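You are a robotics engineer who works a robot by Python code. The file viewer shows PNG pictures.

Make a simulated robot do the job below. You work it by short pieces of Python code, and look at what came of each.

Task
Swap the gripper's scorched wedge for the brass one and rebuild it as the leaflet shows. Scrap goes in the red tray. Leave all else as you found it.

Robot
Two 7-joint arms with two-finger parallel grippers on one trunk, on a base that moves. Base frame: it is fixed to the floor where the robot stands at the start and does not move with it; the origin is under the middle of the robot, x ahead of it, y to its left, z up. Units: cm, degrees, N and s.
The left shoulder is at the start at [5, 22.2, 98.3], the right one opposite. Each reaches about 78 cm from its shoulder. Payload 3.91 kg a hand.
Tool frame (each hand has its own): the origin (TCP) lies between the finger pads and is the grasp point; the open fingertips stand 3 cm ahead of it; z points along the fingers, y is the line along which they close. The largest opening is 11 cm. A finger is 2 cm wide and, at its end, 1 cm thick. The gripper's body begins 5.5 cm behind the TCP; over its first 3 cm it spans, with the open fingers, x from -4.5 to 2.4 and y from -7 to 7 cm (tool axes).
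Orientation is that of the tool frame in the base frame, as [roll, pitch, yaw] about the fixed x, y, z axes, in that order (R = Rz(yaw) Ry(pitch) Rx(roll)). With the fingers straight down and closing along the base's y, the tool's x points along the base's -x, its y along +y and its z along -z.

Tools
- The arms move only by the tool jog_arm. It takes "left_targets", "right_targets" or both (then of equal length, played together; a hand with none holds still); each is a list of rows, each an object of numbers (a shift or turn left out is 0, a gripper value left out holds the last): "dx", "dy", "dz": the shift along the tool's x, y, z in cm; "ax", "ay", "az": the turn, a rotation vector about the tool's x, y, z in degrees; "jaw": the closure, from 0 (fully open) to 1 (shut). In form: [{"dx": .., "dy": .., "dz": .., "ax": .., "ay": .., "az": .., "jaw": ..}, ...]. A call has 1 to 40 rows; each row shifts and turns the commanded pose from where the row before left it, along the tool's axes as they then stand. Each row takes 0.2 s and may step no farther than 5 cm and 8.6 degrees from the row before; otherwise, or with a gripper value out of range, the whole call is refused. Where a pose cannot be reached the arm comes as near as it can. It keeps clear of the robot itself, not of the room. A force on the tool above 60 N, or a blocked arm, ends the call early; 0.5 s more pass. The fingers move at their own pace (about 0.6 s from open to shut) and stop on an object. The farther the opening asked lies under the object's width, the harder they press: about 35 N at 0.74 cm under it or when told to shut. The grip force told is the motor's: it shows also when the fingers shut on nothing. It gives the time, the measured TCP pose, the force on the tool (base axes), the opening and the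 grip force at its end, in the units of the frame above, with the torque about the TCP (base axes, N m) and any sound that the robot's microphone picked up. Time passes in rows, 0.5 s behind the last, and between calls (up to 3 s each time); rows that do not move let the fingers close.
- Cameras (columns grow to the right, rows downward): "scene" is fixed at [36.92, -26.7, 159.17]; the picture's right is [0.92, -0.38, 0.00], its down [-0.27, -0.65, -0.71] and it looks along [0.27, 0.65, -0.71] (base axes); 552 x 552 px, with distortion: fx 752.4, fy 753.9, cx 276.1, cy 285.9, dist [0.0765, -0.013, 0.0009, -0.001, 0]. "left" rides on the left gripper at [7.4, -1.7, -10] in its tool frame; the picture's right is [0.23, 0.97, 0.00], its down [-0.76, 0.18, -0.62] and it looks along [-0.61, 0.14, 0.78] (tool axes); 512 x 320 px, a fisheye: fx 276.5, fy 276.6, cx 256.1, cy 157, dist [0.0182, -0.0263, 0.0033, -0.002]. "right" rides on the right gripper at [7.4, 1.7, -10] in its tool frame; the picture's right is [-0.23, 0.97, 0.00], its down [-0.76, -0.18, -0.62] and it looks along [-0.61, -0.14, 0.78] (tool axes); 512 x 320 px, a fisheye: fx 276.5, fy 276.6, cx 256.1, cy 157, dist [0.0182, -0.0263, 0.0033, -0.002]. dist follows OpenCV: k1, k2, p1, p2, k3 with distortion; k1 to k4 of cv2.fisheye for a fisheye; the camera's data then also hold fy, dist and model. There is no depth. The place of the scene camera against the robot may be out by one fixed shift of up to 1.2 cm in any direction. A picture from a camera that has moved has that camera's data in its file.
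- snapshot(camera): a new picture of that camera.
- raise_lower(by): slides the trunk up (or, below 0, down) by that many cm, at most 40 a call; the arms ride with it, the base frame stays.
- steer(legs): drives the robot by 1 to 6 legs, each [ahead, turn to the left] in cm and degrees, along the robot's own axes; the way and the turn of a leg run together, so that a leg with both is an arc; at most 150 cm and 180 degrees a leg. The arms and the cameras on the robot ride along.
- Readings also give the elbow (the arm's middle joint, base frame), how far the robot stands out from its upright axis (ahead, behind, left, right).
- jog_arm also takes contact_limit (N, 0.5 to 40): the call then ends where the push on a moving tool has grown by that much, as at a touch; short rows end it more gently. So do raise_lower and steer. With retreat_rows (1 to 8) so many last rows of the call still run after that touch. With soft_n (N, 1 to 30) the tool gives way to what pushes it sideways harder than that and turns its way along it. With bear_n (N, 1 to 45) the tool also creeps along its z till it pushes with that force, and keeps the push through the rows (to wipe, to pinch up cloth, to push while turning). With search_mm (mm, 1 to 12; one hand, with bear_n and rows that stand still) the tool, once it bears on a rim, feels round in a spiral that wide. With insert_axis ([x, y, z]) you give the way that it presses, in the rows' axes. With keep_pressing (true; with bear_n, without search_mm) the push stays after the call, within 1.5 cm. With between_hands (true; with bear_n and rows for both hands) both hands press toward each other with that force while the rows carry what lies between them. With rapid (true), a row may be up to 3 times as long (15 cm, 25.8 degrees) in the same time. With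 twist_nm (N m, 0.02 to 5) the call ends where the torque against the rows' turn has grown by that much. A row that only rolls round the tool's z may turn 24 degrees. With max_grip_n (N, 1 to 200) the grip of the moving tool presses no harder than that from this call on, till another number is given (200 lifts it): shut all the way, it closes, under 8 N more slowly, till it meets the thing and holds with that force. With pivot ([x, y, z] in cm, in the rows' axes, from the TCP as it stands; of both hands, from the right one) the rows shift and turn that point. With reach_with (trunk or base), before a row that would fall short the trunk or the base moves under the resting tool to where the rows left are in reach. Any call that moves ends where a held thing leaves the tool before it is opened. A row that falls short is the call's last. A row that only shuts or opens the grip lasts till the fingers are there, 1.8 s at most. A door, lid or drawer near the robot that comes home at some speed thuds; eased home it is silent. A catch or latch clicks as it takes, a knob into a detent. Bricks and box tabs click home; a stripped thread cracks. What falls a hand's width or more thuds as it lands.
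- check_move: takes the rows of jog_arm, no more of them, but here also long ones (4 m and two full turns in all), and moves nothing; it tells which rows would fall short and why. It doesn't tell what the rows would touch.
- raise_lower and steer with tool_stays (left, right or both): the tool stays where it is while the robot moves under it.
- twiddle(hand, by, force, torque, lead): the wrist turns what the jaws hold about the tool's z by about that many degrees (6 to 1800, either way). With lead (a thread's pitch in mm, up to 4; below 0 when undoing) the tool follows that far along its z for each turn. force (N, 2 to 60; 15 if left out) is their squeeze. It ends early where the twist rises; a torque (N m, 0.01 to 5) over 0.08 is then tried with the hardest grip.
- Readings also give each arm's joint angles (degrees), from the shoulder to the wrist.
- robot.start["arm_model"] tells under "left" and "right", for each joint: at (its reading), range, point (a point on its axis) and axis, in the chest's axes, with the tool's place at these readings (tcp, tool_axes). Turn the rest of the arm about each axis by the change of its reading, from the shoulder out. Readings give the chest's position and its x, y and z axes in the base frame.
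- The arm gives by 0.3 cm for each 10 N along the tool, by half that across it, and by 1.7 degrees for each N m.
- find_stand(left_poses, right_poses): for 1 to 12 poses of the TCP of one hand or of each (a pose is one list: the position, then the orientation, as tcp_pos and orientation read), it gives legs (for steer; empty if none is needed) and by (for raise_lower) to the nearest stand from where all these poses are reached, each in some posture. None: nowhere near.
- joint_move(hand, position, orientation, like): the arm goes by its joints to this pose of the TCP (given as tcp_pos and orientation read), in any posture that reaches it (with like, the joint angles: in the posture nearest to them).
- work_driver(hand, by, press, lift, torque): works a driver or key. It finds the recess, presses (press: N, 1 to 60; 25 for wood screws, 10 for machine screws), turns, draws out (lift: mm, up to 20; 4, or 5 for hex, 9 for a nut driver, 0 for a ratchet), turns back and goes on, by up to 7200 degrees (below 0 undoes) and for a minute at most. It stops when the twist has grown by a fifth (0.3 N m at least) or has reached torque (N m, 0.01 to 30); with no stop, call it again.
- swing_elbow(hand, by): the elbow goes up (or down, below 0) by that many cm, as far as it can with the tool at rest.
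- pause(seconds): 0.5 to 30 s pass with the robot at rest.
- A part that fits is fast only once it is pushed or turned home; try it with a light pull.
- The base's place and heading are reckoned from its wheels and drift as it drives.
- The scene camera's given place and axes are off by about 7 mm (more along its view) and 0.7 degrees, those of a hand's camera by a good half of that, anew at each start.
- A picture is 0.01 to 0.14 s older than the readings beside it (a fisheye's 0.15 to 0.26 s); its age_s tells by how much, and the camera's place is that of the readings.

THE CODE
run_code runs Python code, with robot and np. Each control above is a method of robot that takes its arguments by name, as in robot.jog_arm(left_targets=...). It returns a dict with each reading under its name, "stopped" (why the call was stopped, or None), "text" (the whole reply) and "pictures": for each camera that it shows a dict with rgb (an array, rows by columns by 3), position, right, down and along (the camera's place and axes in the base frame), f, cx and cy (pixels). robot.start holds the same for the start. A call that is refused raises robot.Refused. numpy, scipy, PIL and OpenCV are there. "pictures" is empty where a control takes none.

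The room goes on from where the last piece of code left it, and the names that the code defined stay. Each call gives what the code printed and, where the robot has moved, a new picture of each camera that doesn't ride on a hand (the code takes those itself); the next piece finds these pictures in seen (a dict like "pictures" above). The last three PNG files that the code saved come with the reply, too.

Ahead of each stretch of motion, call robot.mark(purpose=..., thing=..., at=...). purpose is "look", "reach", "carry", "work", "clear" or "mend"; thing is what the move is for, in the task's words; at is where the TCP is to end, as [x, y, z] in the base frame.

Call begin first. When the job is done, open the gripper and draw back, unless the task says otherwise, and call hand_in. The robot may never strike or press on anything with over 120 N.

Request:
begin()

```text
The code runs in /workdir/runs/start0.
t: 0.0
left_tcp_pos: [42.95, 36.07, 108.97]
left_orientation: [180.0, 0.1, -179.9]
left_contact_force: [0.2, 0.3, -0.8]
left_wrist_torque: [0.01, -0.02, 0.05]
left_grip_width: 10.99
left_grasp_force: 0.0
left_joint angles: [-25.8, 137.8, 41.3, 70.5, 129.2, -106.9, 14.5]
left_elbow: [16.11, 41.29, 118.61]
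right_tcp_pos: [39.77, -7.18, 110.17]
right_orientation: [180.0, -0.2, 179.9]
right_contact_force: [1.0, 0.6, 0.9]
right_wrist_torque: [0.04, 0.01, -0.01]
right_grip_width: 11.0
right_grasp_force: 0.1
right_joint angles: [127.4, 18.8, -83.2, 75.3, -57.7, 115.2, -113.8]
right_elbow: [27.92, -30.28, 116.19]
trunk travel left (down, up): [-22.5, 25.7]
robot x, y, heading: [-0.16, 0.07, -0.4]
stands out: [47.6, 29.3, 48.4, 36.5]
chest position: [0.01, -0.02, 98.28]
chest axes: [[1.0, 0.0, 0.0], [0.0, 1.0, 0.0], [0.0, 0.0, 1.0]]
at 0 s; pictures: scene
```

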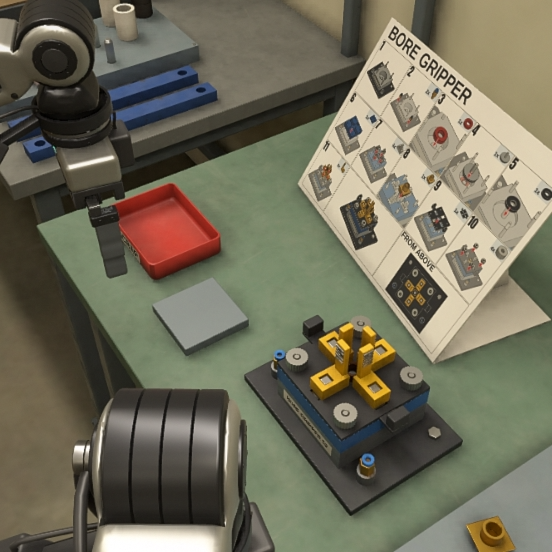

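```python
from PIL import Image
import cv2, json
print(robot.start.keys())
P={}
for c in ['scene','left','right']:
    r=robot.snapshot(camera=c)
    p=r['pictures'][c]
    P[c]=p
    print(c,{k:(v if k!='rgb' else v.shape) for k,v in p.items()})
    im=Image.fromarray(p['rgb']); 
    im.resize((im.width*2,im.height*2),Image.LANCZOS).save(c+'.png')
print(robot.start['arm_model'])
```

```text
dict_keys(['stopped', 'text', 't', 'left_tcp_pos', 'left_orientation', 'left_contact_force', 'left_wrist_torque', 'left_grip_width', 'left_grasp_force', 'left_joint angles', 'left_elbow', 'right_tcp_pos', 'right_orientation', 'right_contact_force', 'right_wrist_torque', 'right_grip_width', 'right_grasp_force', 'right_joint angles', 'right_elbow', 'trunk travel left (down, up)', 'robot x, y, heading', 'stands out', 'chest position', 'chest axes', 'pictures', 'arm_model'])
scene {'position': array([ 36.92, -26.7 , 159.17]), 'right': array([ 0.923 , -0.3848,  0.    ]), 'down': array([-0.2715, -0.6513, -0.7086]), 'along': array([ 0.2726,  0.6541, -0.7056]), 'f': 752.4, 'cx': 276.1, 'cy': 285.9, 'fy': 753.9, 'dist': array([ 0.0765, -0.013 ,  0.0009, -0.001 ,  0.    ]), 'model': 'radial', 'age_s': 0.026, 'rgb': (552, 552, 3)}
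left {'position': array([ 35.77,  34.21, 118.82]), 'right': array([-2.287e-01,  9.735e-01, -2.000e-04]), 'down': array([0.7616, 0.1789, 0.6229]), 'along': array([ 0.6065,  0.1422, -0.7823]), 'f': 276.5, 'cx': 256.1, 'cy': 157.0, 'fy': 276.6, 'dist': array([ 0.0182, -0.0263,  0.0033, -0.002 ]), 'model': 'fisheye', 'age_s': 0.228, 'rgb': (320, 512, 3)}
right {'position': array([ 32.57,  -5.57, 120.21]), 'right': array([ 2.300e-01,  9.732e-01, -8.000e-04]), 'down': array([ 0.7619, -0.1796,  0.6223]), 'along': array([ 0.6055, -0.1438, -0.7828]), 'f': 276.5, 'cx': 256.1, 'cy': 157.0, 'fy': 276.6, 'dist': array([ 0.0182, -0.0263,  0.0033, -0.002 ]), 'model': 'fisheye', 'age_s': 0.225, 'rgb': (320, 512, 3)}
{'left': {'at': [-25.78, 137.82, 41.34, 70.55, 129.21, -106.89, 14.46], 'range': [[-66.0, 170.0], [-23.0, 147.0], [-147.0, 147.0], [2.0, 144.0], [-164.0, 164.0], [-115.0, 115.0], [-172.0, 172.0]], 'point': [[5.0, 15.78, 0.0], [5.0, 22.22, 0.0], [7.88, 28.22, 5.96], [16.33, 41.23, 20.0], [24.9, 40.63, 23.89], [43.05, 35.97, 29.59], [43.05, 35.97, 24.09]], 'axis': [[0.0, -1.0, 0.0], [0.9005, 0.0, -0.435], [-0.3223, -0.6715, -0.6673], [0.3756, 0.5563, -0.7412], [-0.9267, 0.238, -0.2909], [-0.2487, -0.9686, -0.0001], [-0.0004, 0.0, 1.0]], 'slides': [False, False, False, False, False, False, False], 'tcp': [43.06, 35.97, 10.59], 'tool_axes': [[-1.0, -0.0011, -0.0004], [-0.0011, 1.0, 0.0], [0.0004, 0.0, -1.0]]}, 'right': {'at': [127.37, 18.84, -83.22, 75.33, -57.73, 115.16, -113.83], 'range': [[-66.0, 170.0], [-23.0, 147.0], [-147.0, 147.0], [2.0, 144.0], [-164.0, 164.0], [-115.0, 115.0], [-172.0, 172.0]], 'point': [[5.0, -15.78, 0.0], [5.0, -22.22, 0.0], [11.72, -25.11, 5.13], [27.75, -29.95, 17.67], [32.5, -23.43, 22.55], [39.7, -7.22, 30.87], [39.69, -7.23, 25.37]], 'axis': [[0.0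, -1.0, 0.0], [0.607, 0.0, -0.7947], [0.7522, -0.3229, 0.5745], [-0.633, -0.1118, 0.766], [0.3676, 0.8274, 0.4245], [-0.9141, 0.4056, 0.0009], [-0.0011, -0.0003, -1.0]], 'slides': [False, False, False, False, False, False, False], 'tcp': [39.68, -7.23, 11.87], 'tool_axes': [[-1.0, 0.0018, 0.0011], [0.0018, 1.0, -0.0003], [-0.0011, -0.0003, -1.0]]}}
at 0 s; pictures: scene.png, left.png, right.png
```

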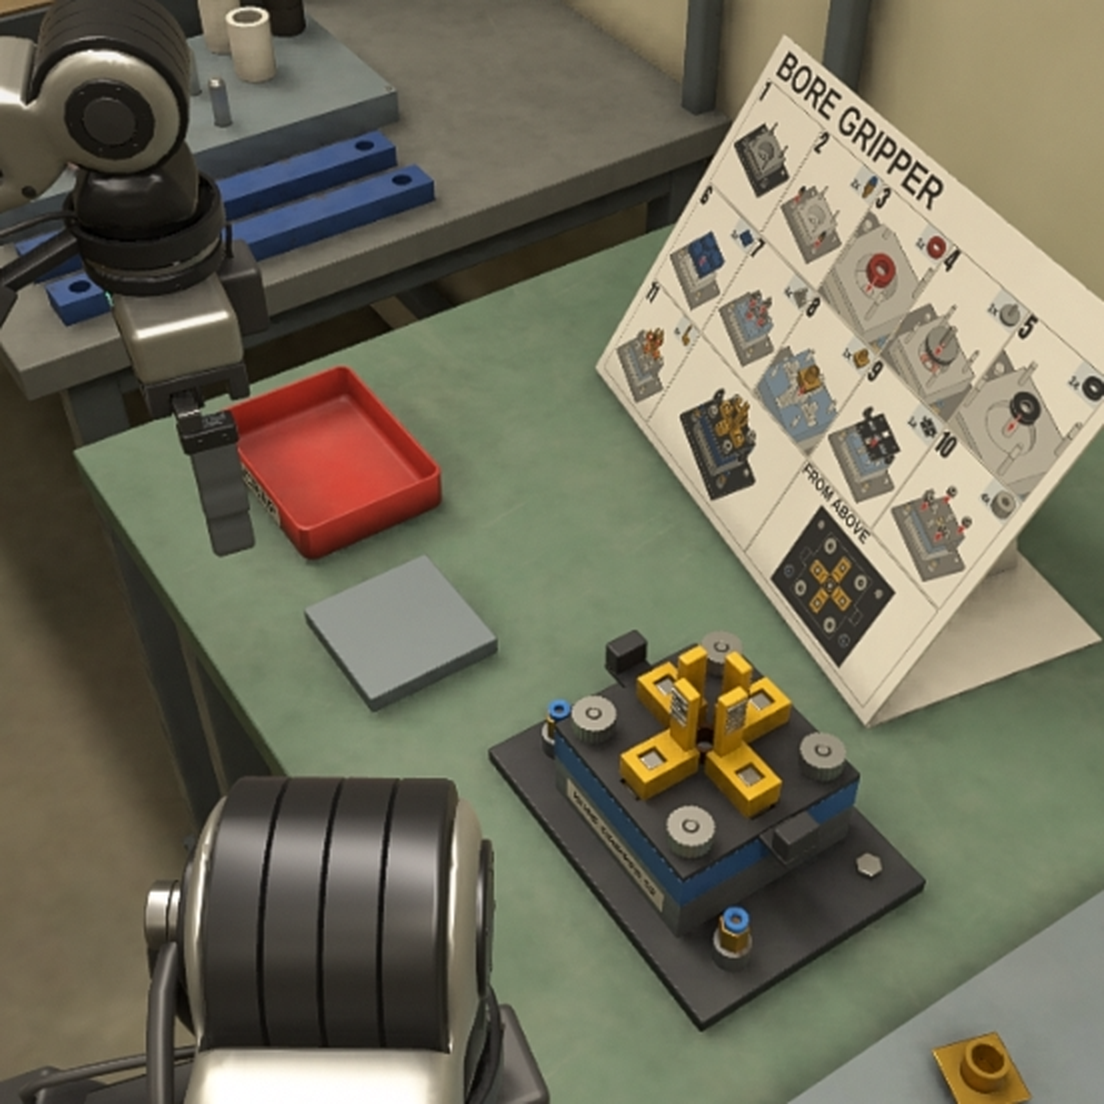

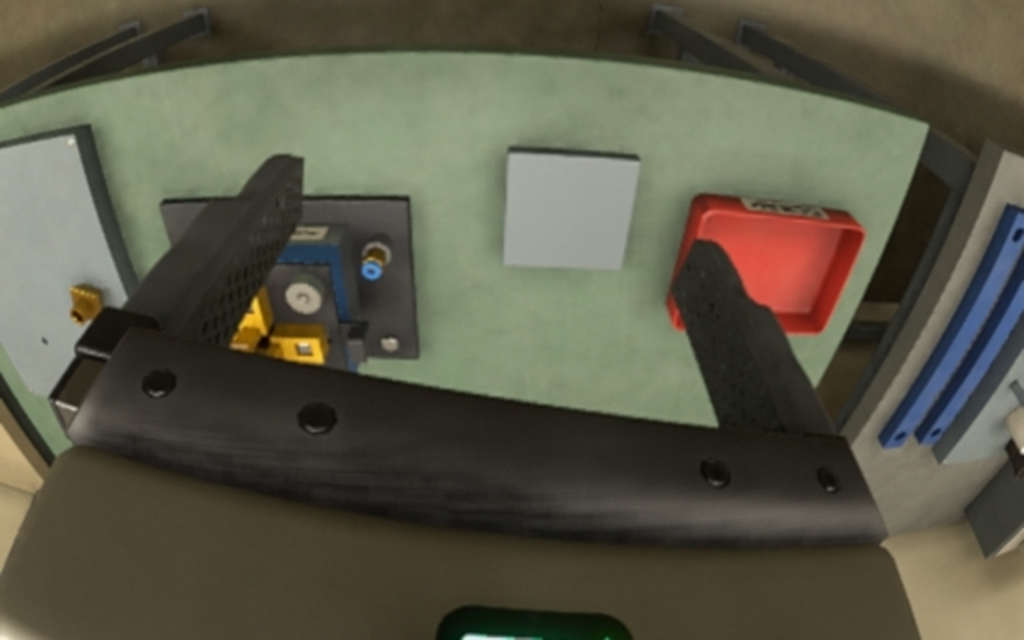

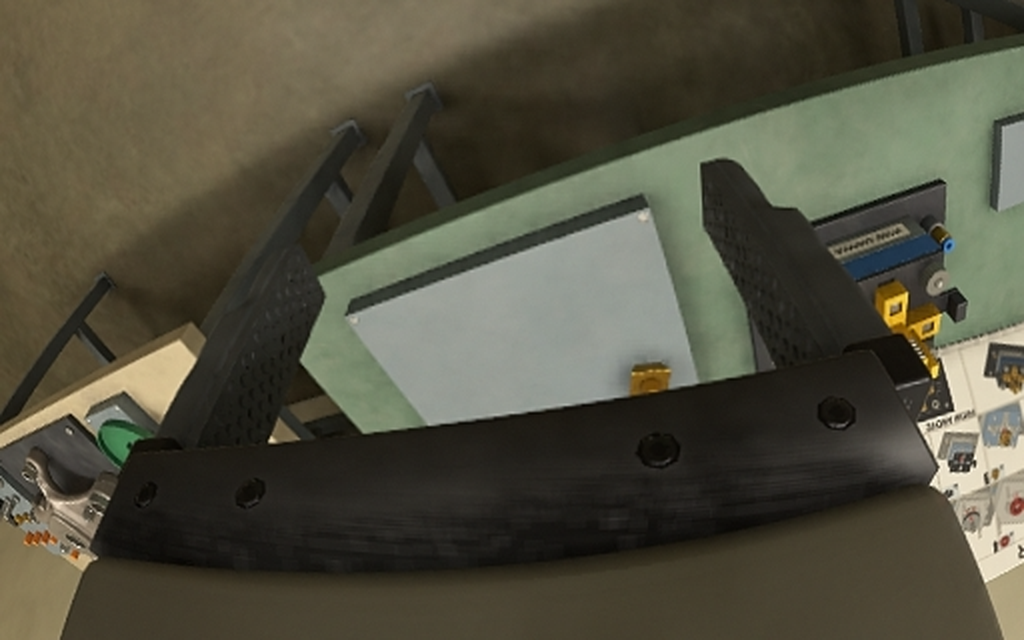

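```python
def snap(c,n=1):
    ps=[robot.snapshot(camera=c)['pictures'][c] for i in range(n)]
    p=dict(ps[-1]); p['rgb']=np.mean([q['rgb'].astype(float) for q in ps],0).round().astype(np.uint8)
    return p
def crop(p,box,s,name):
    im=Image.fromarray(p['rgb'] if isinstance(p,dict) else p).crop(box)
    im=im.resize((int(im.width*s),int(im.height*s)),Image.LANCZOS); im.save(name); return im
S0=snap('scene',8)
src=np.float32([[392,18],[590,185],[434,361],[298,185]])
dst=np.float32([[0,0],[1400,0],[1400,1100],[0,1100]])
H=cv2.getPerspectiveTransform(src,dst)
Image.fromarray(cv2.warpPerspective(S0['rgb'],H,(1400,1100),flags=cv2.INTER_CUBIC)).save('leaf.png')
crop(S0,(235,295,475,520),5,'g.png')
crop(S0,(440,480,552,552),8,'w.png')
```

```text
at 0 s; pictures: leaf.png, g.png, w.png
```

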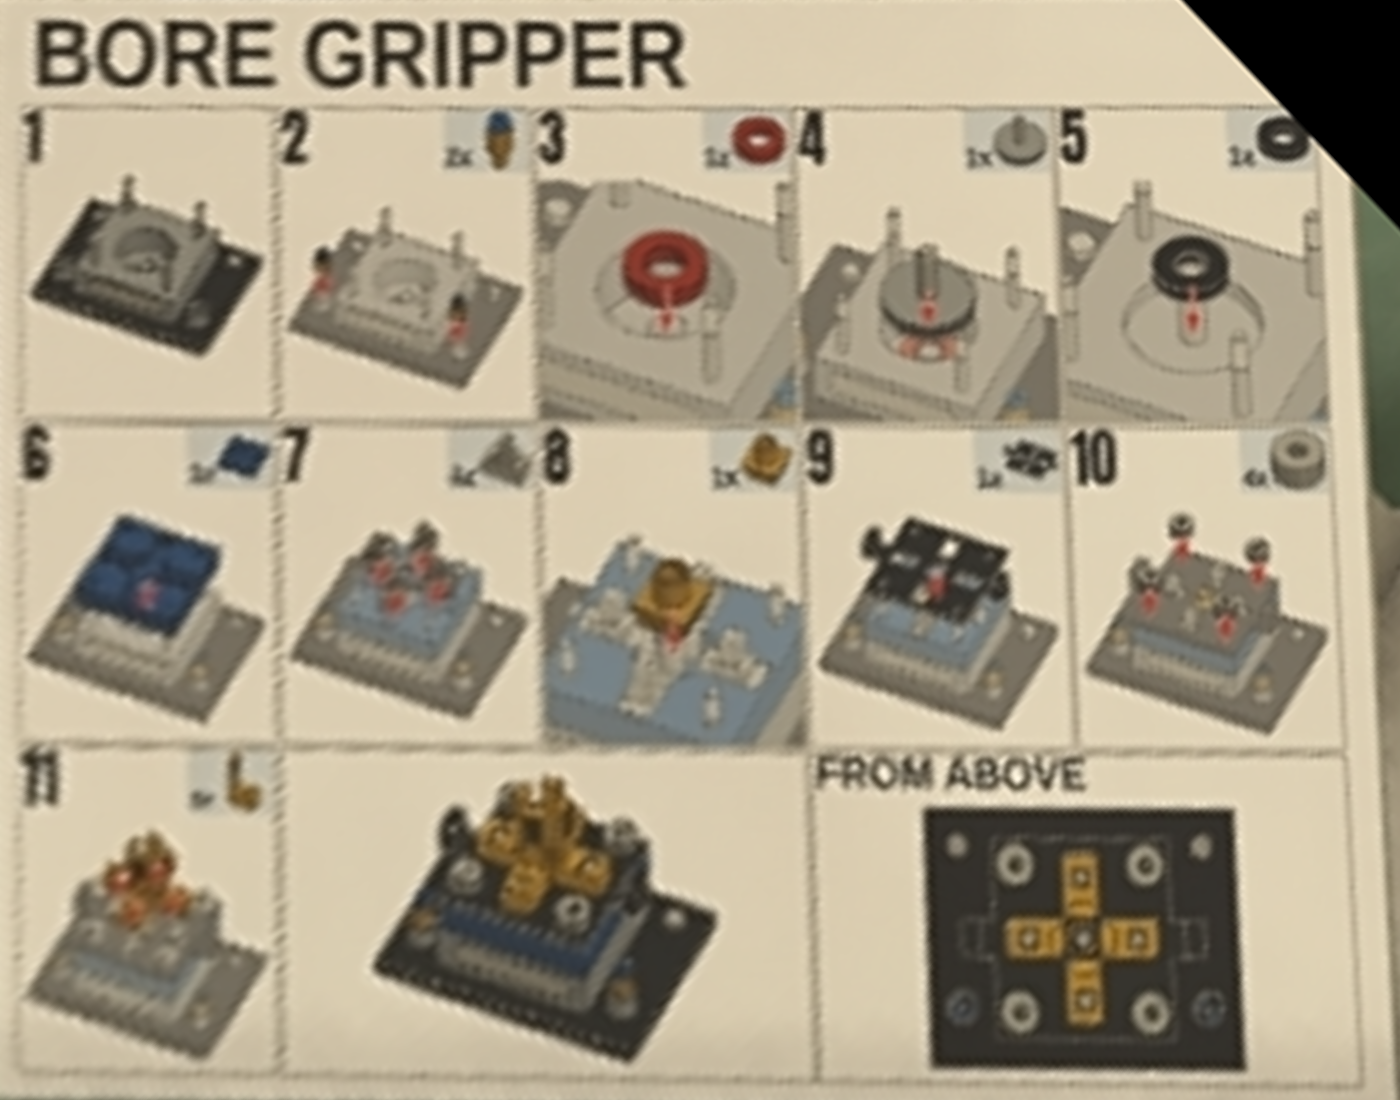

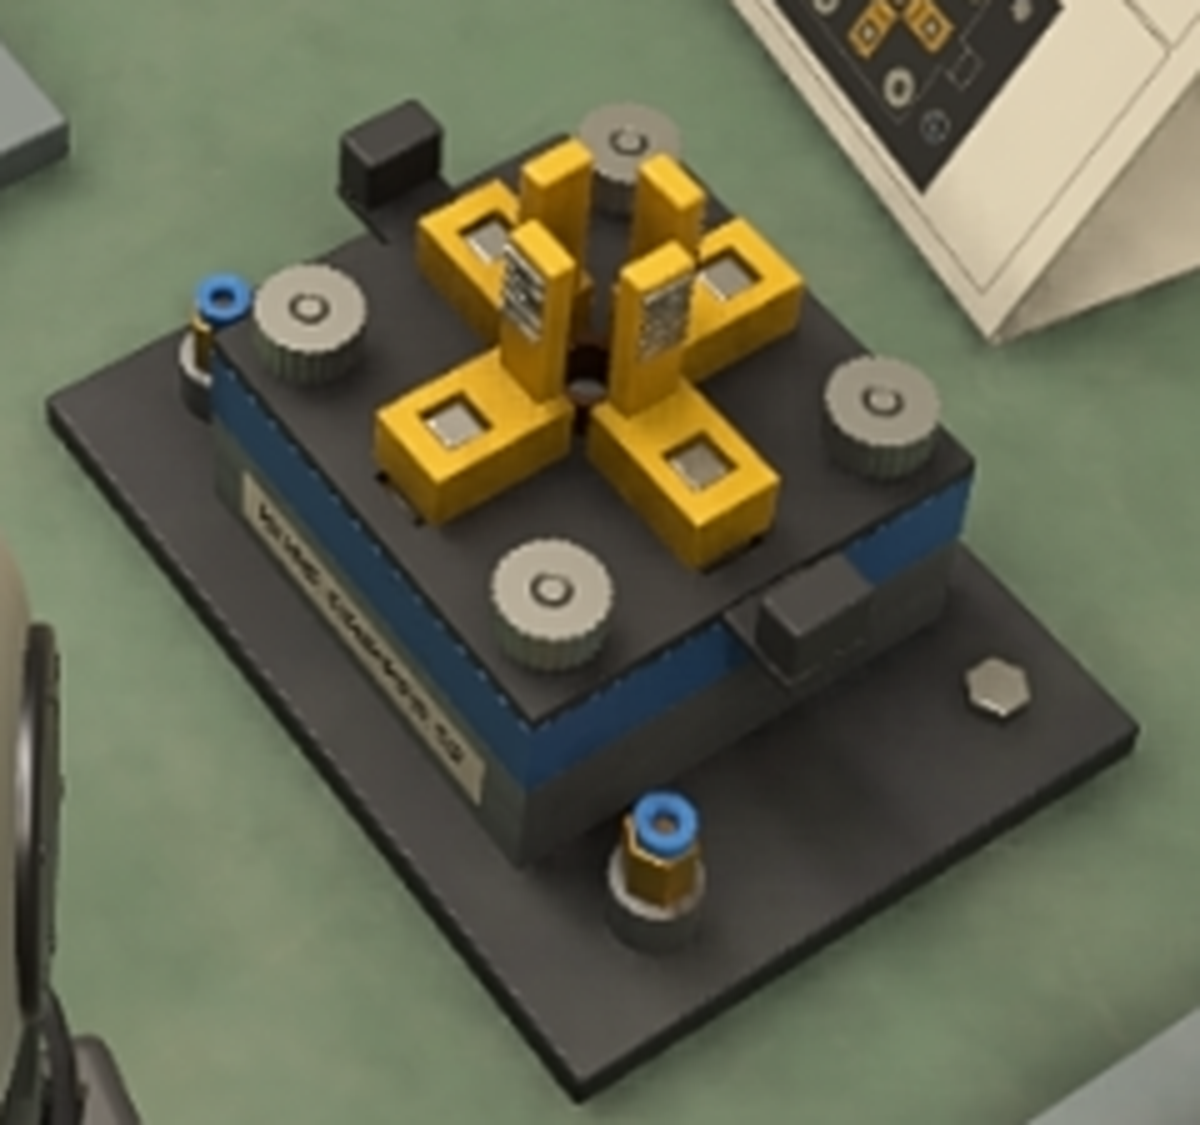

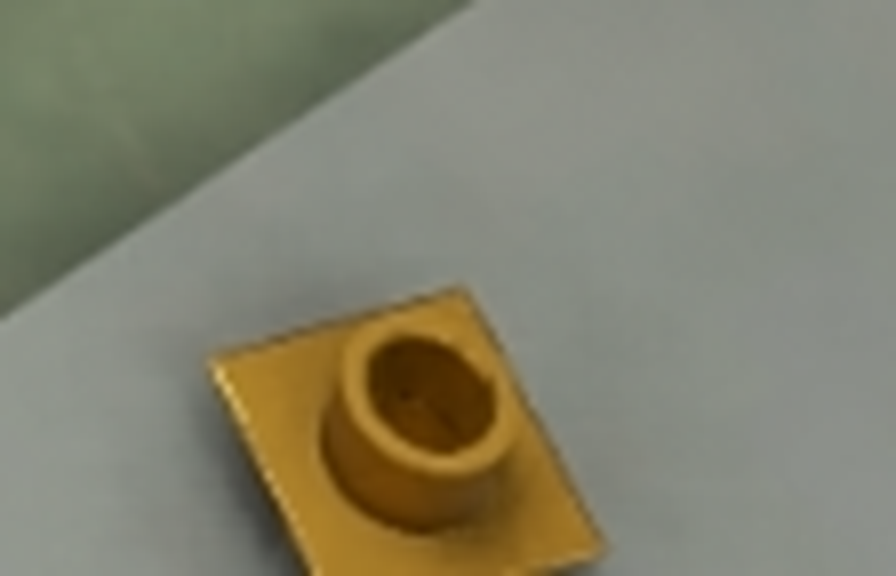

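```python
from scipy.spatial.transform import Rotation as Rot
from scipy.optimize import least_squares
def Kof(p): return np.array([[p['f'],0,p['cx']],[0,p['fy'],p['cy']],[0,0,1.]])
def Rof(p): 
    R=np.array([p['right'],p['down'],p['along']],float)
    U,_,V=np.linalg.svd(R); return U@V
def ray(p,uv):
    uv=np.array(uv,float).reshape(-1,1,2)
    if p['model']=='fisheye':
        xy=(uv.reshape(-1,2)-[p['cx'],p['cy']])/[p['f'],p['fy']]
        td=np.linalg.norm(xy,axis=1); th=td.copy(); k=p['dist']
        for i in range(20): th=td/(1+k[0]*th**2+k[1]*th**4+k[2]*th**6+k[3]*th**8)
        d=np.c_[xy/np.maximum(td,1e-9)[:,None]*np.sin(th)[:,None],np.cos(th)]
    else:
        n=cv2.undistortPoints(uv,Kof(p),p['dist']).reshape(-1,2); d=np.c_[n,np.ones(len(n))]
    d=d@Rof(p); d/=np.linalg.norm(d,axis=1)[:,None]
    return d
def proj(p,X):
    X=np.array(X,float).reshape(-1,3); c=(X-p['position'])@Rof(p).T
    if p['model']=='fisheye':
        r=np.linalg.norm(c[:,:2],axis=1); th=np.arctan2(r,c[:,2]); k=p['dist']
        td=th*(1+k[0]*th**2+k[1]*th**4+k[2]*th**6+k[3]*th**8)
        return c[:,:2]/np.maximum(r,1e-9)[:,None]*td[:,None]*[p['f'],p['fy']]+[p['cx'],p['cy']]
    x=c[:,0]/c[:,2]; y=c[:,1]/c[:,2]; k=p['dist']; r2=x*x+y*y
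    g=1+k[0]*r2+k[1]*r2**2+k[4]*r2**3
    return np.c_[(x*g+2*k[2]*x*y+k[3]*(r2+2*x*x))*p['f']+p['cx'],(y*g+k[2]*(r2+2*y*y)+2*k[3]*x*y)*p['fy']+p['cy']]
def onz(p,uv,z):
    d=ray(p,uv); return p['position']+d*((z-p['position'][2])/d[:,2])[:,None]
def tri(obs):
    A=np.zeros((3,3)); b=np.zeros(3)
    for p,uv in obs:
        d=ray(p,uv)[0]; M=np.eye(3)-np.outer(d,d); A+=M; b+=M@p['position']
    X=np.linalg.solve(A,b)
    return X.round(2),[ (proj(p,X)[0]-uv).round(1) for p,uv in obs]
from PIL import ImageDraw
def zoom(p,box,s,name,pts=None,gamma=1.0,grid=10):
    a=p['rgb'].astype(float)/255; a=(a**gamma*255).astype(np.uint8)
    im=Image.fromarray(a).crop(box); im=im.resize((im.width*s,im.height*s),Image.BICUBIC)
    d=ImageDraw.Draw(im)
    if grid:
        for u in range((box[0]//grid+1)*grid,box[2],grid):
            x=(u-box[0]+.5)*s; d.line([x,0,x,8],fill=(255,255,0)); d.text((x+2,8),str(u),fill=(255,255,0))
        for v in range((box[1]//grid+1)*grid,box[3],grid):
            y=(v-box[1]+.5)*s; d.line([0,y,8,y],fill=(255,255,0)); d.text((10,y-4),str(v),fill=(255,255,0))
    if pts is not None:
        for u,v in pts:
            x=(u-box[0]+.5)*s; y=(v-box[1]+.5)*s; d.ellipse([x-2,y-2,x+2,y+2],fill=(255,0,0))
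    im.save(name); return im
def un(box,s,xy): return np.array(xy,float)/s-.5+np.array(box[:2])
L0=snap('left',8); R0=snap('right',8)
zoom(L0,(20,60,240,210),6,'l.png',gamma=.8)
zoom(R0,(300,50,512,220),6,'r.png',gamma=.8)
```

```text
at 0 s; pictures: l.png, r.png
```

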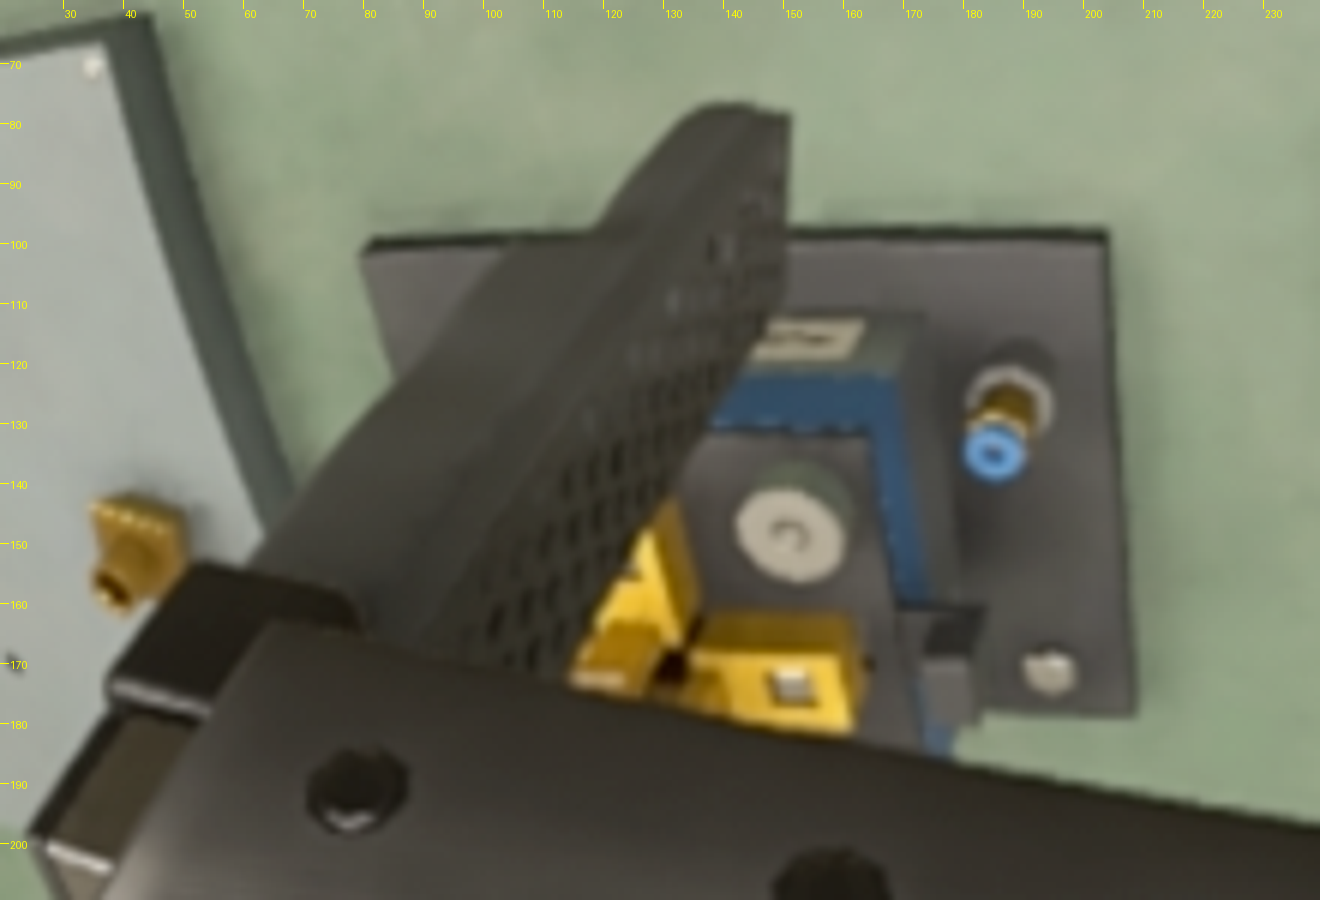

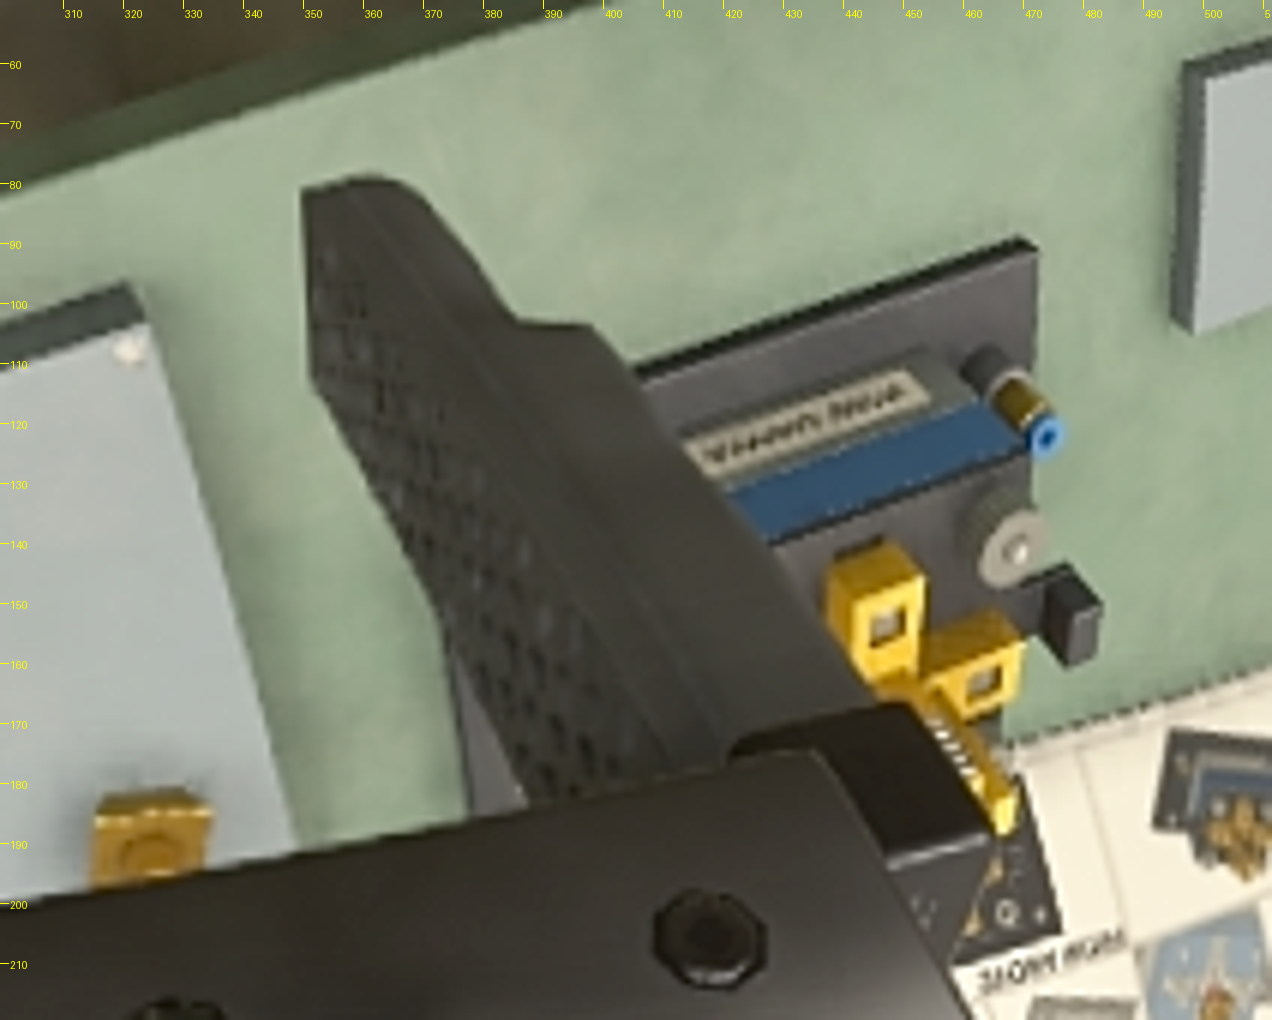

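```python
bl=(20,60,240,210); br=(300,50,512,220); bs=(235,295,475,520)
ul=lambda *xy: un(bl,6,xy); ur=lambda *xy: un(br,6,xy); us=lambda *xy: un(bs,5,xy)
F={'nutNL':[(S0,us(309,306)),(L0,ul(791,534)),(R0,ur(1015,550))],
'fitL':[(S0,us(223,296)),(L0,ul(994,454)),(R0,ur(1046,437))],
'plateNL':[(S0,us(48,400)),(L0,ul(1108,245)),(R0,ur(1037,253))],
'plateNR':[(S0,us(580,1078)),(L0,ul(362,255))],
'pegL':[(S0,us(490,240)),(L0,ul(793,684)),(R0,ur(985,682))],
'pegN':[(S0,us(455,425)),(R0,ur(885,625))],
'coverNL':[(S0,us(212,340)),(L0,ul(870,437))],
'wedge':[(S0,un((440,480,552,552),8,(430,395))),(L0,ul(112,592))],
'padNR':[(S0,(187.5,348.5)),(L0,(254,76)),(R0,ur(1205,77))],
'matNL':[(L0,ul(92,67)),(R0,ur(128,350))],
}
for k,o in F.items():
    print(k,tri(o))
    if len(o)==3: print('   LR',tri(o[1:]),' SL',tri(o[:2])[0],' SR',tri([o[0],o[2]])[0])
```

```text
nutNL (array([61.17, 25.09, 89.44]), [array([0.4, 6.8]), array([0.3, 4.3]), array([ 2.6, -1.1])])
   LR (array([61.29, 24.79, 88.92]), [array([-0.6,  2.4]), array([-0.3, -2. ])])  SL [60.81 25.28 89.86]  SR [61.76 25.67 89.02]
fitL (array([60.67, 29.21, 85.45]), [array([0.3, 6.6]), array([0.5, 3.7]), array([ 2.5, -0.6])])
   LR (array([60.8 , 28.95, 84.88]), [array([-0.5,  1.9]), array([-0.2, -1.6])])  SL [60.3  29.33 86.03]  SR [61.46 30.19 84.57]
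plateNL (array([56.47, 30.92, 81.45]), [array([0.2, 5.8]), array([0.1, 3.7]), array([ 2.4, -1.1])])
   LR (array([56.59, 30.72, 80.84]), [array([-0.6,  2.3]), array([-0.2, -1.9])])  SL [56.09 31.01 82.09]  SR [57.15 31.82 80.57]
plateNR (array([60.39,  9.  , 81.67]), [array([-3.3,  3.5]), array([0.3, 3. ])])
pegL (array([65.94, 25.12, 89.63]), [array([0.3, 6.9]), array([0.4, 4.5]), array([ 2.3, -1.2])])
   LR (array([66.05, 24.83, 89.15]), [array([-0.6,  2.5]), array([-0.3, -2.1])])  SL [65.59 25.32 89.95]  SR [66.51 25.59 89.41]
pegN (array([63.28, 20.85, 89.34]), [array([2.6, 4.4]), array([3.1, 0. ])])
coverNL (array([58.91, 26.65, 88.06]), [array([-2.7,  3.6]), array([0.6, 3.8])])
wedge (array([71.48, -0.6 , 86.39]), [array([-3.1,  4.4]), array([0.5, 2.8])])
padNR (array([50.73, 37.51, 81.98]), [array([-1.3,  6.3]), array([0.7, 3.9]), array([2. , 0.2])])
   LR (array([50.63, 37.31, 81.48]), [array([-0.5,  1.7]), array([-0.1, -1.3])])  SL [50.46 37.37 82.87]  SR [52.   40.72 78.86]
matNL (array([54.54, -0.35, 82.22]), [array([-0.1,  0.6]), array([-0.1, -0.7])])
at 0 s; pictures: none, as the robot has not moved
```

```python
def ortho(p,z,xr,yr,s,name=None,gamma=1.0,grid=5):
    # picture: up = +x, left = +y
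    xs=np.arange(xr[1],xr[0],-1/s); ys=np.arange(yr[1],yr[0],-1/s)
    Y,X=np.meshgrid(ys,xs); W=np.c_[X.ravel(),Y.ravel(),np.full(X.size,z)]
    uv=proj(p,W).astype(np.float32).reshape(X.shape+(2,))
    a=cv2.remap(p['rgb'],uv[...,0],uv[...,1],cv2.INTER_CUBIC)
    a=((a/255.)**gamma*255).astype(np.uint8)
    im=Image.fromarray(a); d=ImageDraw.Draw(im)
    if grid:
        for x in np.arange(np.ceil(xr[0]/grid)*grid,xr[1],grid):
            r=(xr[1]-x)*s; d.text((2,r-5),'%g'%x,fill=(255,255,0))
            for y in np.arange(np.ceil(yr[0]/grid)*grid,yr[1],grid):
                c=(yr[1]-y)*s; d.line([c-3,r,c+3,r],fill=(255,0,255)); d.line([c,r-3,c,r+3],fill=(255,0,255))
        for y in np.arange(np.ceil(yr[0]/grid)*grid,yr[1],grid):
            d.text(((yr[1]-y)*s-5,2),'%g'%y,fill=(255,255,0))
    if name: im.save(name)
    return im
ortho(S0,80.5,(30,100),(-45,80),10,'a.png'); ortho(L0,80.5,(30,100),(-45,80),10,'b.png'); ortho(R0,80.5,(30,100),(-45,80),10,'c.png')
```

```text
at 0 s; pictures: a.png, b.png, c.png
```

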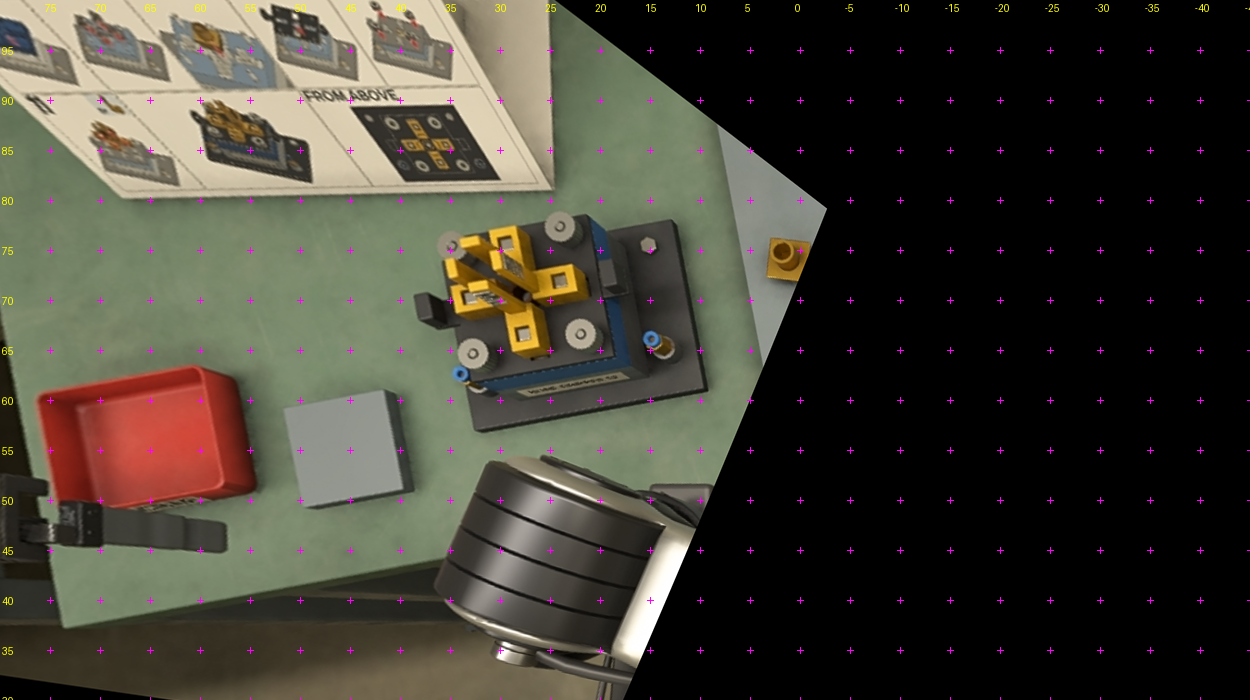

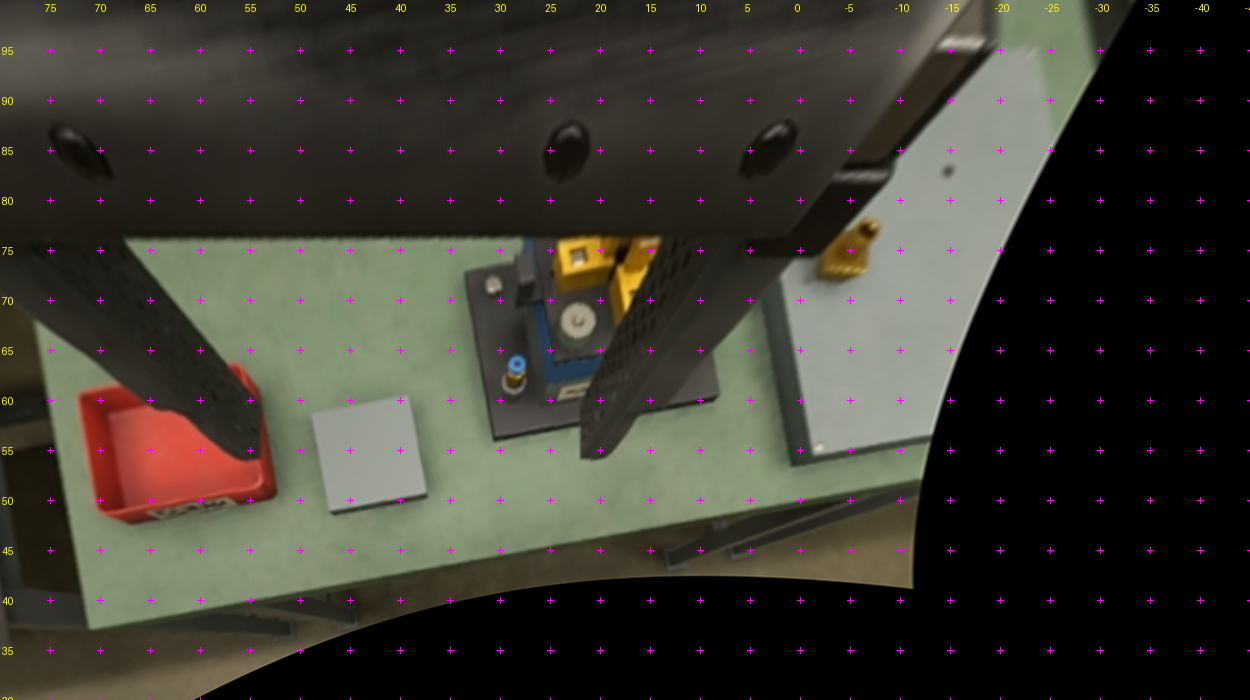

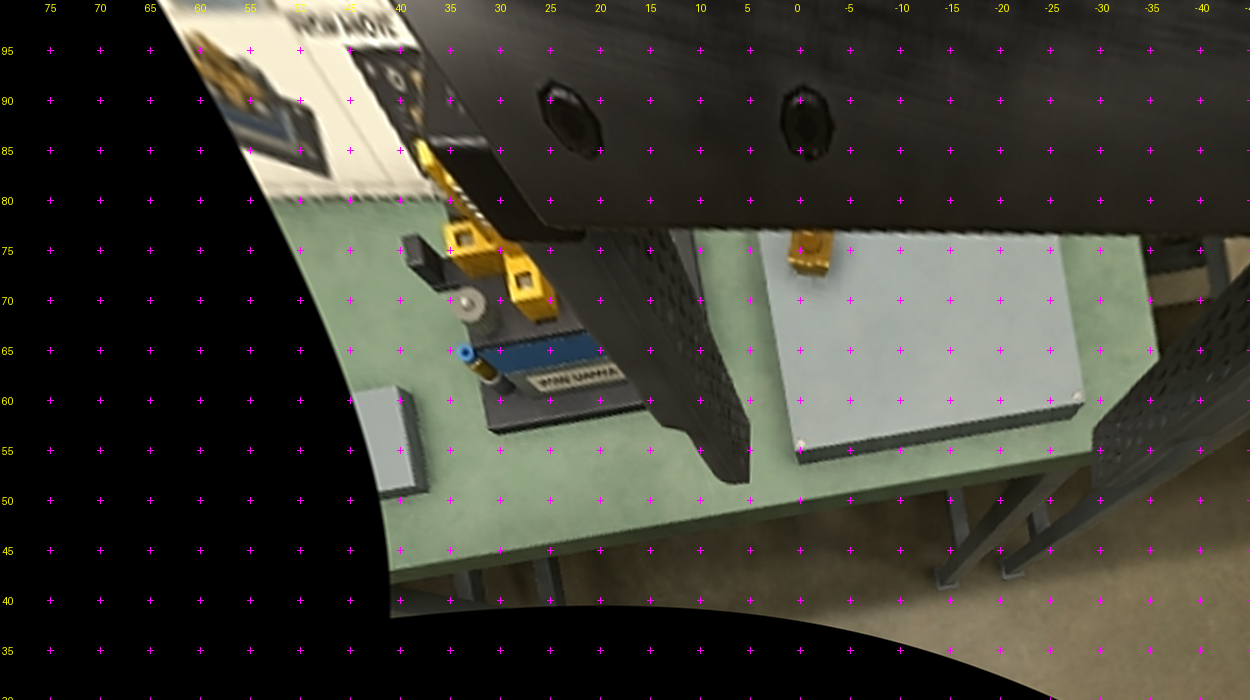

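```python
AM=robot.start['arm_model']
def fk(h,q,full=False):
    m=AM[h]; R=np.eye(3); t=np.zeros(3); pts=[]; axs=[]
    for i in range(7):
        a=np.array(m['axis'][i]); a=a/np.linalg.norm(a); p=np.array(m['point'][i])
        pts.append(R@p+t); axs.append(R@a)
        Ri=Rot.from_rotvec(a*np.radians(q[i]-m['at'][i])).as_matrix()
        t=t+R@(p-Ri@p); R=R@Ri
    T=np.array(m['tool_axes']).T
    out=(R@np.array(m['tcp'])+t, R@T)
    return out+(np.array(pts),np.array(axs)) if full else out
def Rdown(yaw): return Rot.from_euler('xyz',[180,0,180+yaw],degrees=True).as_matrix()
def ik(h,p,R,q0,iters=100):
    q=np.array(q0,float); rg=np.array(AM[h]['range']); mid=rg.mean(1); half=(rg[:,1]-rg[:,0])/2
    for it in range(iters):
        pp,RR,pts,axs=fk(h,q,True)
        e=np.r_[p-pp,20*Rot.from_matrix(R@RR.T).as_rotvec()]
        J=np.r_[np.cross(axs,pp-pts).T,20*axs.T]
        Jp=J.T@np.linalg.inv(J@J.T+1.0*np.eye(6))
        z=-((q-mid)/half)**7*0.1
        dq=Jp@e+(np.eye(7)-np.linalg.pinv(J)@J)@z
        n=np.abs(dq).max()
        if n>.3: dq*=.3/n
        q=np.clip(q+np.degrees(dq),rg[:,0],rg[:,1])
    pp,RR=fk(h,q)
    err=np.linalg.norm(np.r_[p-pp,20*Rot.from_matrix(R@RR.T).as_rotvec()])
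    return q,err,np.minimum(q-rg[:,0],rg[:,1]-q).min()
for h in ['left','right']:
    _,_,pts,_=fk(h,AM[h]['at'],True); print(h,np.linalg.norm(pts[3]-pts[1]),np.linalg.norm(pts[5]-pts[3]))
# table coords u (ahead at 10 deg), v
tg={'asmF':(74,9,91),'asmN':(65,9,91),'asmUp':(70,9,103),'mat1':(58,-13,85.5),'mat2':(75,-13,85.5),'mat3':(70,-28,85.5),'tray':(63,49,85),'pad':(61,33,85)}
for fw in (18,24,30):
  for dz in (0,10):
    print('fw',fw,'dz',dz)
    for h in ['left','right']:
        s=''
        for k,(u,v,z) in tg.items():
            q,e,m=ik(h,np.array([u-fw,v,z-98.28-dz]),Rdown(0),AM[h]['at'],60)
            s+=' %s:%.1f/%d/e%d'%(k,e,m,q[3])
        print('  ',h,s)
def w(u,v): 
    a=np.radians(10); return [u*np.cos(a)-v*np.sin(a),u*np.sin(a)+v*np.cos(a)]
print(robot.find_stand(left_poses=[w(74,13)+[91,180,0,-170],w(63,49)+[85,180,0,-170]],right_poses=[w(74,13)+[91,180,0,-170],w(75,-25)+[85,180,0,-170]]))
```

```text
left 29.828660714152083 28.87202971735794
right 29.82522925310047 28.873783957077745
fw 18 dz 0
   left  asmF:15.1/0/e63 asmN:6.5/0/e87 asmUp:14.4/0/e61 mat1:26.8/0/e93 mat2:37.1/0/e64 mat3:49.0/0/e71 tray:0.0/25/e76 pad:0.0/20/e102
   right  asmF:3.9/4/e19 asmN:0.0/14/e55 asmUp:5.1/0/e5 mat1:0.0/28/e110 mat2:0.0/23/e57 mat3:0.0/23/e78 tray:42.4/2/e21 pad:35.3/0/e2
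fw 18 dz 10
   left  asmF:15.8/0/e69 asmN:7.1/0/e92 asmUp:11.1/0/e72 mat1:29.5/0/e97 mat2:39.0/0/e69 mat3:50.8/0/e76 tray:0.0/13/e77 pad:0.0/15/e102
   right  asmF:7.9/0/e2 asmN:0.0/16/e61 asmUp:0.0/2/e24 mat1:0.0/32/e111 mat2:0.0/31/e58 mat3:0.0/25/e79 tray:52.8/0/e2 pad:36.7/0/e2
fw 24 dz 0
   left  asmF:8.9/0/e79 asmN:2.9/0/e101 asmUp:8.6/0/e76 mat1:25.1/0/e103 mat2:32.6/0/e75 mat3:46.0/0/e79 tray:0.0/31/e91 pad:0.0/27/e116
   right  asmF:0.0/9/e42 asmN:0.0/19/e74 asmUp:0.0/7/e37 mat1:0.0/20/e123 mat2:0.0/26/e80 mat3:0.0/22/e96 tray:52.1/0/e2 pad:23.8/0/e30
fw 24 dz 10
   left  asmF:9.7/0/e84 asmN:3.6/0/e106 asmUp:6.0/0/e88 mat1:28.0/0/e107 mat2:34.8/0/e79 mat3:48.0/0/e84 tray:0.0/30/e92 pad:0.0/25/e116
   right  asmF:0.0/12/e49 asmN:0.0/20/e79 asmUp:0.0/14/e57 mat1:0.0/19/e124 mat2:0.0/33/e81 mat3:0.0/32/e97 tray:54.5/0/e3 pad:30.2/0/e21
fw 30 dz 0
   left  asmF:4.5/0/e94 asmN:0.9/0/e115 asmUp:4.4/0/e90 mat1:24.4/0/e111 mat2:29.1/0/e85 mat3:43.7/0/e87 tray:0.0/8/e104 pad:0.0/14/e129
   right  asmF:0.0/17/e65 asmN:0.0/21/e88 asmUp:0.0/15/e60 mat1:0.0/7/e136 mat2:0.0/27/e97 mat3:0.0/21/e112 tray:53.4/0/e2 pad:24.1/0/e37
fw 30 dz 10
   left  asmF:5.0/0/e99 asmN:1.9/0/e119 asmUp:2.6/0/e102 mat1:27.6/0/e116 mat2:31.5/0/e89 mat3:45.9/0/e92 tray:0.0/22/e104 pad:0.0/14/e129
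   right  asmF:0.0/18/e71 asmN:0.0/21/e92 asmUp:0.0/19/e75 mat1:0.0/6/e137 mat2:0.0/34/e98 mat3:0.0/31/e112 tray:55.0/0/e7 pad:25.1/0/e39
{'stopped': None, 'text': 'legs: [[0.0, 36.9], [37.5, 0.0], [0.0, -36.9]]\nby: 10.0', 'legs': [[0.0, 36.9], [37.5, 0.0], [0.0, -36.9]], 'by': 10.0, 'pictures': {}}
at 0 s; pictures: scene
```

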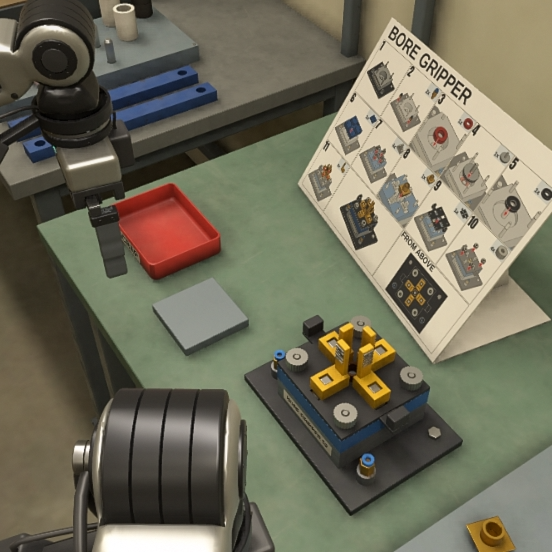

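```python
def stand(a,t):
    th=np.radians(t); return (np.array([a*np.sin(th)/th,a*(1-np.cos(th))/th]) if t else np.array([a,0.])),t
def test(a,t,dz):
    b,_=stand(a,t); Rz=Rot.from_euler('z',t,degrees=True).as_matrix()
    print('stand',a,t,dz)
    for h,lst in (('right',[('FL',74,13.5,91,10),('FLup',74,13.5,101,10),('L+',69.6,12.5,91,100),('L-',69.6,12.5,91,-80),('m1',58,-13,85,10),('m2',76,-13,85,10),('m3',72,-28,85,10),('m4',58,-28,85,10)]),('left',[('C',69.6,9,89,10),('Cup',69.6,9,99,10),('C90',69.6,9,89,-80),('tray',63,49,86,10)])):
        s=''
        for k,u,v,z,yaw in lst:
            p=Rz.T@(np.array(w(u,v)+[z])-np.r_[b,98.28+dz])
            q,e,m=ik(h,p,Rdown(yaw-t),AM[h]['at'],80)
            s+=' %s:%.1f/%d/e%d/w%d'%(k,e,m,q[3],q[6])
        print('  ',h,s)
for a,t in ((27,0),(27,4),(27,8),(30,4),(30,8)):
    for dz in (0,8): test(a,t,dz)
```

```text
stand 27 0 0
   right  FL:27.3/0/e2/w-153 FLup:16.2/0/e19/w-127 L+:22.8/0/e30/w-172 L-:13.9/0/e31/w-31 m1:0.0/27/e116/w-97 m2:0.0/27/e68/w-129 m3:0.0/26/e88/w-136 m4:0.0/19/e124/w-118
   left  C:0.0/11/e111/w61 Cup:0.0/10/e101/w58 C90:0.0/11/e111/w-28 tray:0.0/0/e92/w-2
stand 27 0 8
   right  FL:14.6/0/e31/w-122 FLup:26.7/0/e2/w-146 L+:20.4/0/e37/w-172 L-:12.6/0/e37/w-27 m1:0.0/26/e117/w-94 m2:0.0/29/e69/w-128 m3:0.0/32/e89/w-135 m4:0.0/18/e125/w-116
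   left  C:0.0/9/e114/w65 Cup:0.0/11/e109/w61 C90:0.0/9/e114/w-24 tray:0.0/11/e94/w-3
stand 27 4 0
   right  FL:13.9/0/e21/w-127 FLup:12.3/0/e19/w-127 L+:16.2/0/e37/w-172 L-:7.1/0/e37/w-27 m1:0.0/22/e121/w-95 m2:0.0/27/e75/w-126 m3:0.0/25/e93/w-135 m4:0.0/15/e128/w-117
   left  C:0.0/5/e107/w61 Cup:0.0/4/e97/w58 C90:0.0/5/e107/w-28 tray:0.0/4/e93/w0
stand 27 4 8
   right  FL:8.9/0/e33/w-120 FLup:22.7/0/e2/w-151 L+:13.8/0/e43/w-172 L-:5.4/0/e43/w-24 m1:0.0/21/e122/w-91 m2:0.0/32/e76/w-125 m3:0.0/31/e94/w-133 m4:0.0/14/e129/w-116
   left  C:0.0/4/e110/w65 Cup:0.0/5/e105/w61 C90:0.0/4/e110/w-25 tray:0.0/15/e94/w0
stand 27 8 0
   right  FL:9.3/0/e21/w-127 FLup:8.4/0/e19/w-127 L+:10.0/0/e47/w-172 L-:0.0/1/e47/w-23 m1:0.0/17/e126/w-93 m2:0.0/27/e81/w-124 m3:0.0/24/e98/w-134 m4:0.0/12/e131/w-118
   left  C:0.0/0/e103/w61 Cup:0.8/0/e93/w58 C90:0.0/0/e103/w-28 tray:0.0/9/e93/w3
stand 27 8 8
   right  FL:6.4/0/e30/w-122 FLup:8.0/0/e23/w-126 L+:9.1/0/e53/w-172 L-:0.0/2/e53/w-19 m1:0.0/16/e127/w-90 m2:0.0/32/e82/w-122 m3:0.0/31/e98/w-133 m4:0.0/11/e132/w-117
   left  C:0.7/0/e106/w64 Cup:0.0/0/e101/w60 C90:0.7/0/e106/w-25 tray:0.0/21/e94/w3
stand 30 4 0
   right  FL:12.4/0/e27/w-122 FLup:21.7/0/e2/w-141 L+:12.0/0/e47/w-172 L-:4.4/0/e47/w-21 m1:0.0/16/e127/w-89 m2:0.0/28/e84/w-120 m3:0.0/26/e101/w-130 m4:0.0/9/e134/w-113
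   left  C:0.0/8/e114/w65 Cup:0.0/7/e104/w61 C90:0.0/8/e114/w-24 tray:0.0/1/e97/w0
stand 30 4 8
   right  FL:10.6/0/e34/w-118 FLup:15.5/0/e20/w-125 L+:10.1/0/e53/w-172 L-:3.3/0/e53/w-17 m1:0.0/15/e128/w-85 m2:0.0/33/e85/w-119 m3:0.0/31/e102/w-129 m4:0.0/8/e135/w-112
   left  C:0.0/6/e117/w69 Cup:0.0/8/e113/w64 C90:0.0/6/e117/w-20 tray:0.0/11/e99/w-1
stand 30 8 0
   right  FL:4.3/0/e36/w-118 FLup:10.1/0/e18/w-126 L+:7.5/0/e57/w-172 L-:0.0/3/e57/w-16 m1:0.0/12/e131/w-87 m2:0.0/28/e90/w-118 m3:0.0/24/e105/w-130 m4:0.0/6/e137/w-114
   left  C:0.0/2/e110/w65 Cup:0.0/1/e100/w61 C90:0.0/2/e110/w-24 tray:0.0/4/e98/w3
stand 30 8 8
   right  FL:2.1/0/e43/w-114 FLup:5.3/0/e33/w-119 L+:6.7/0/e62/w-172 L-:0.0/4/e62/w-12 m1:0.0/11/e132/w-83 m2:0.0/33/e91/w-116 m3:0.0/31/e106/w-129 m4:0.0/4/e139/w-113
   left  C:0.0/0/e113/w69 Cup:0.0/2/e108/w64 C90:0.0/0/e113/w-20 tray:0.0/15/e99/w2
at 0 s; pictures: none, as the robot has not moved
```

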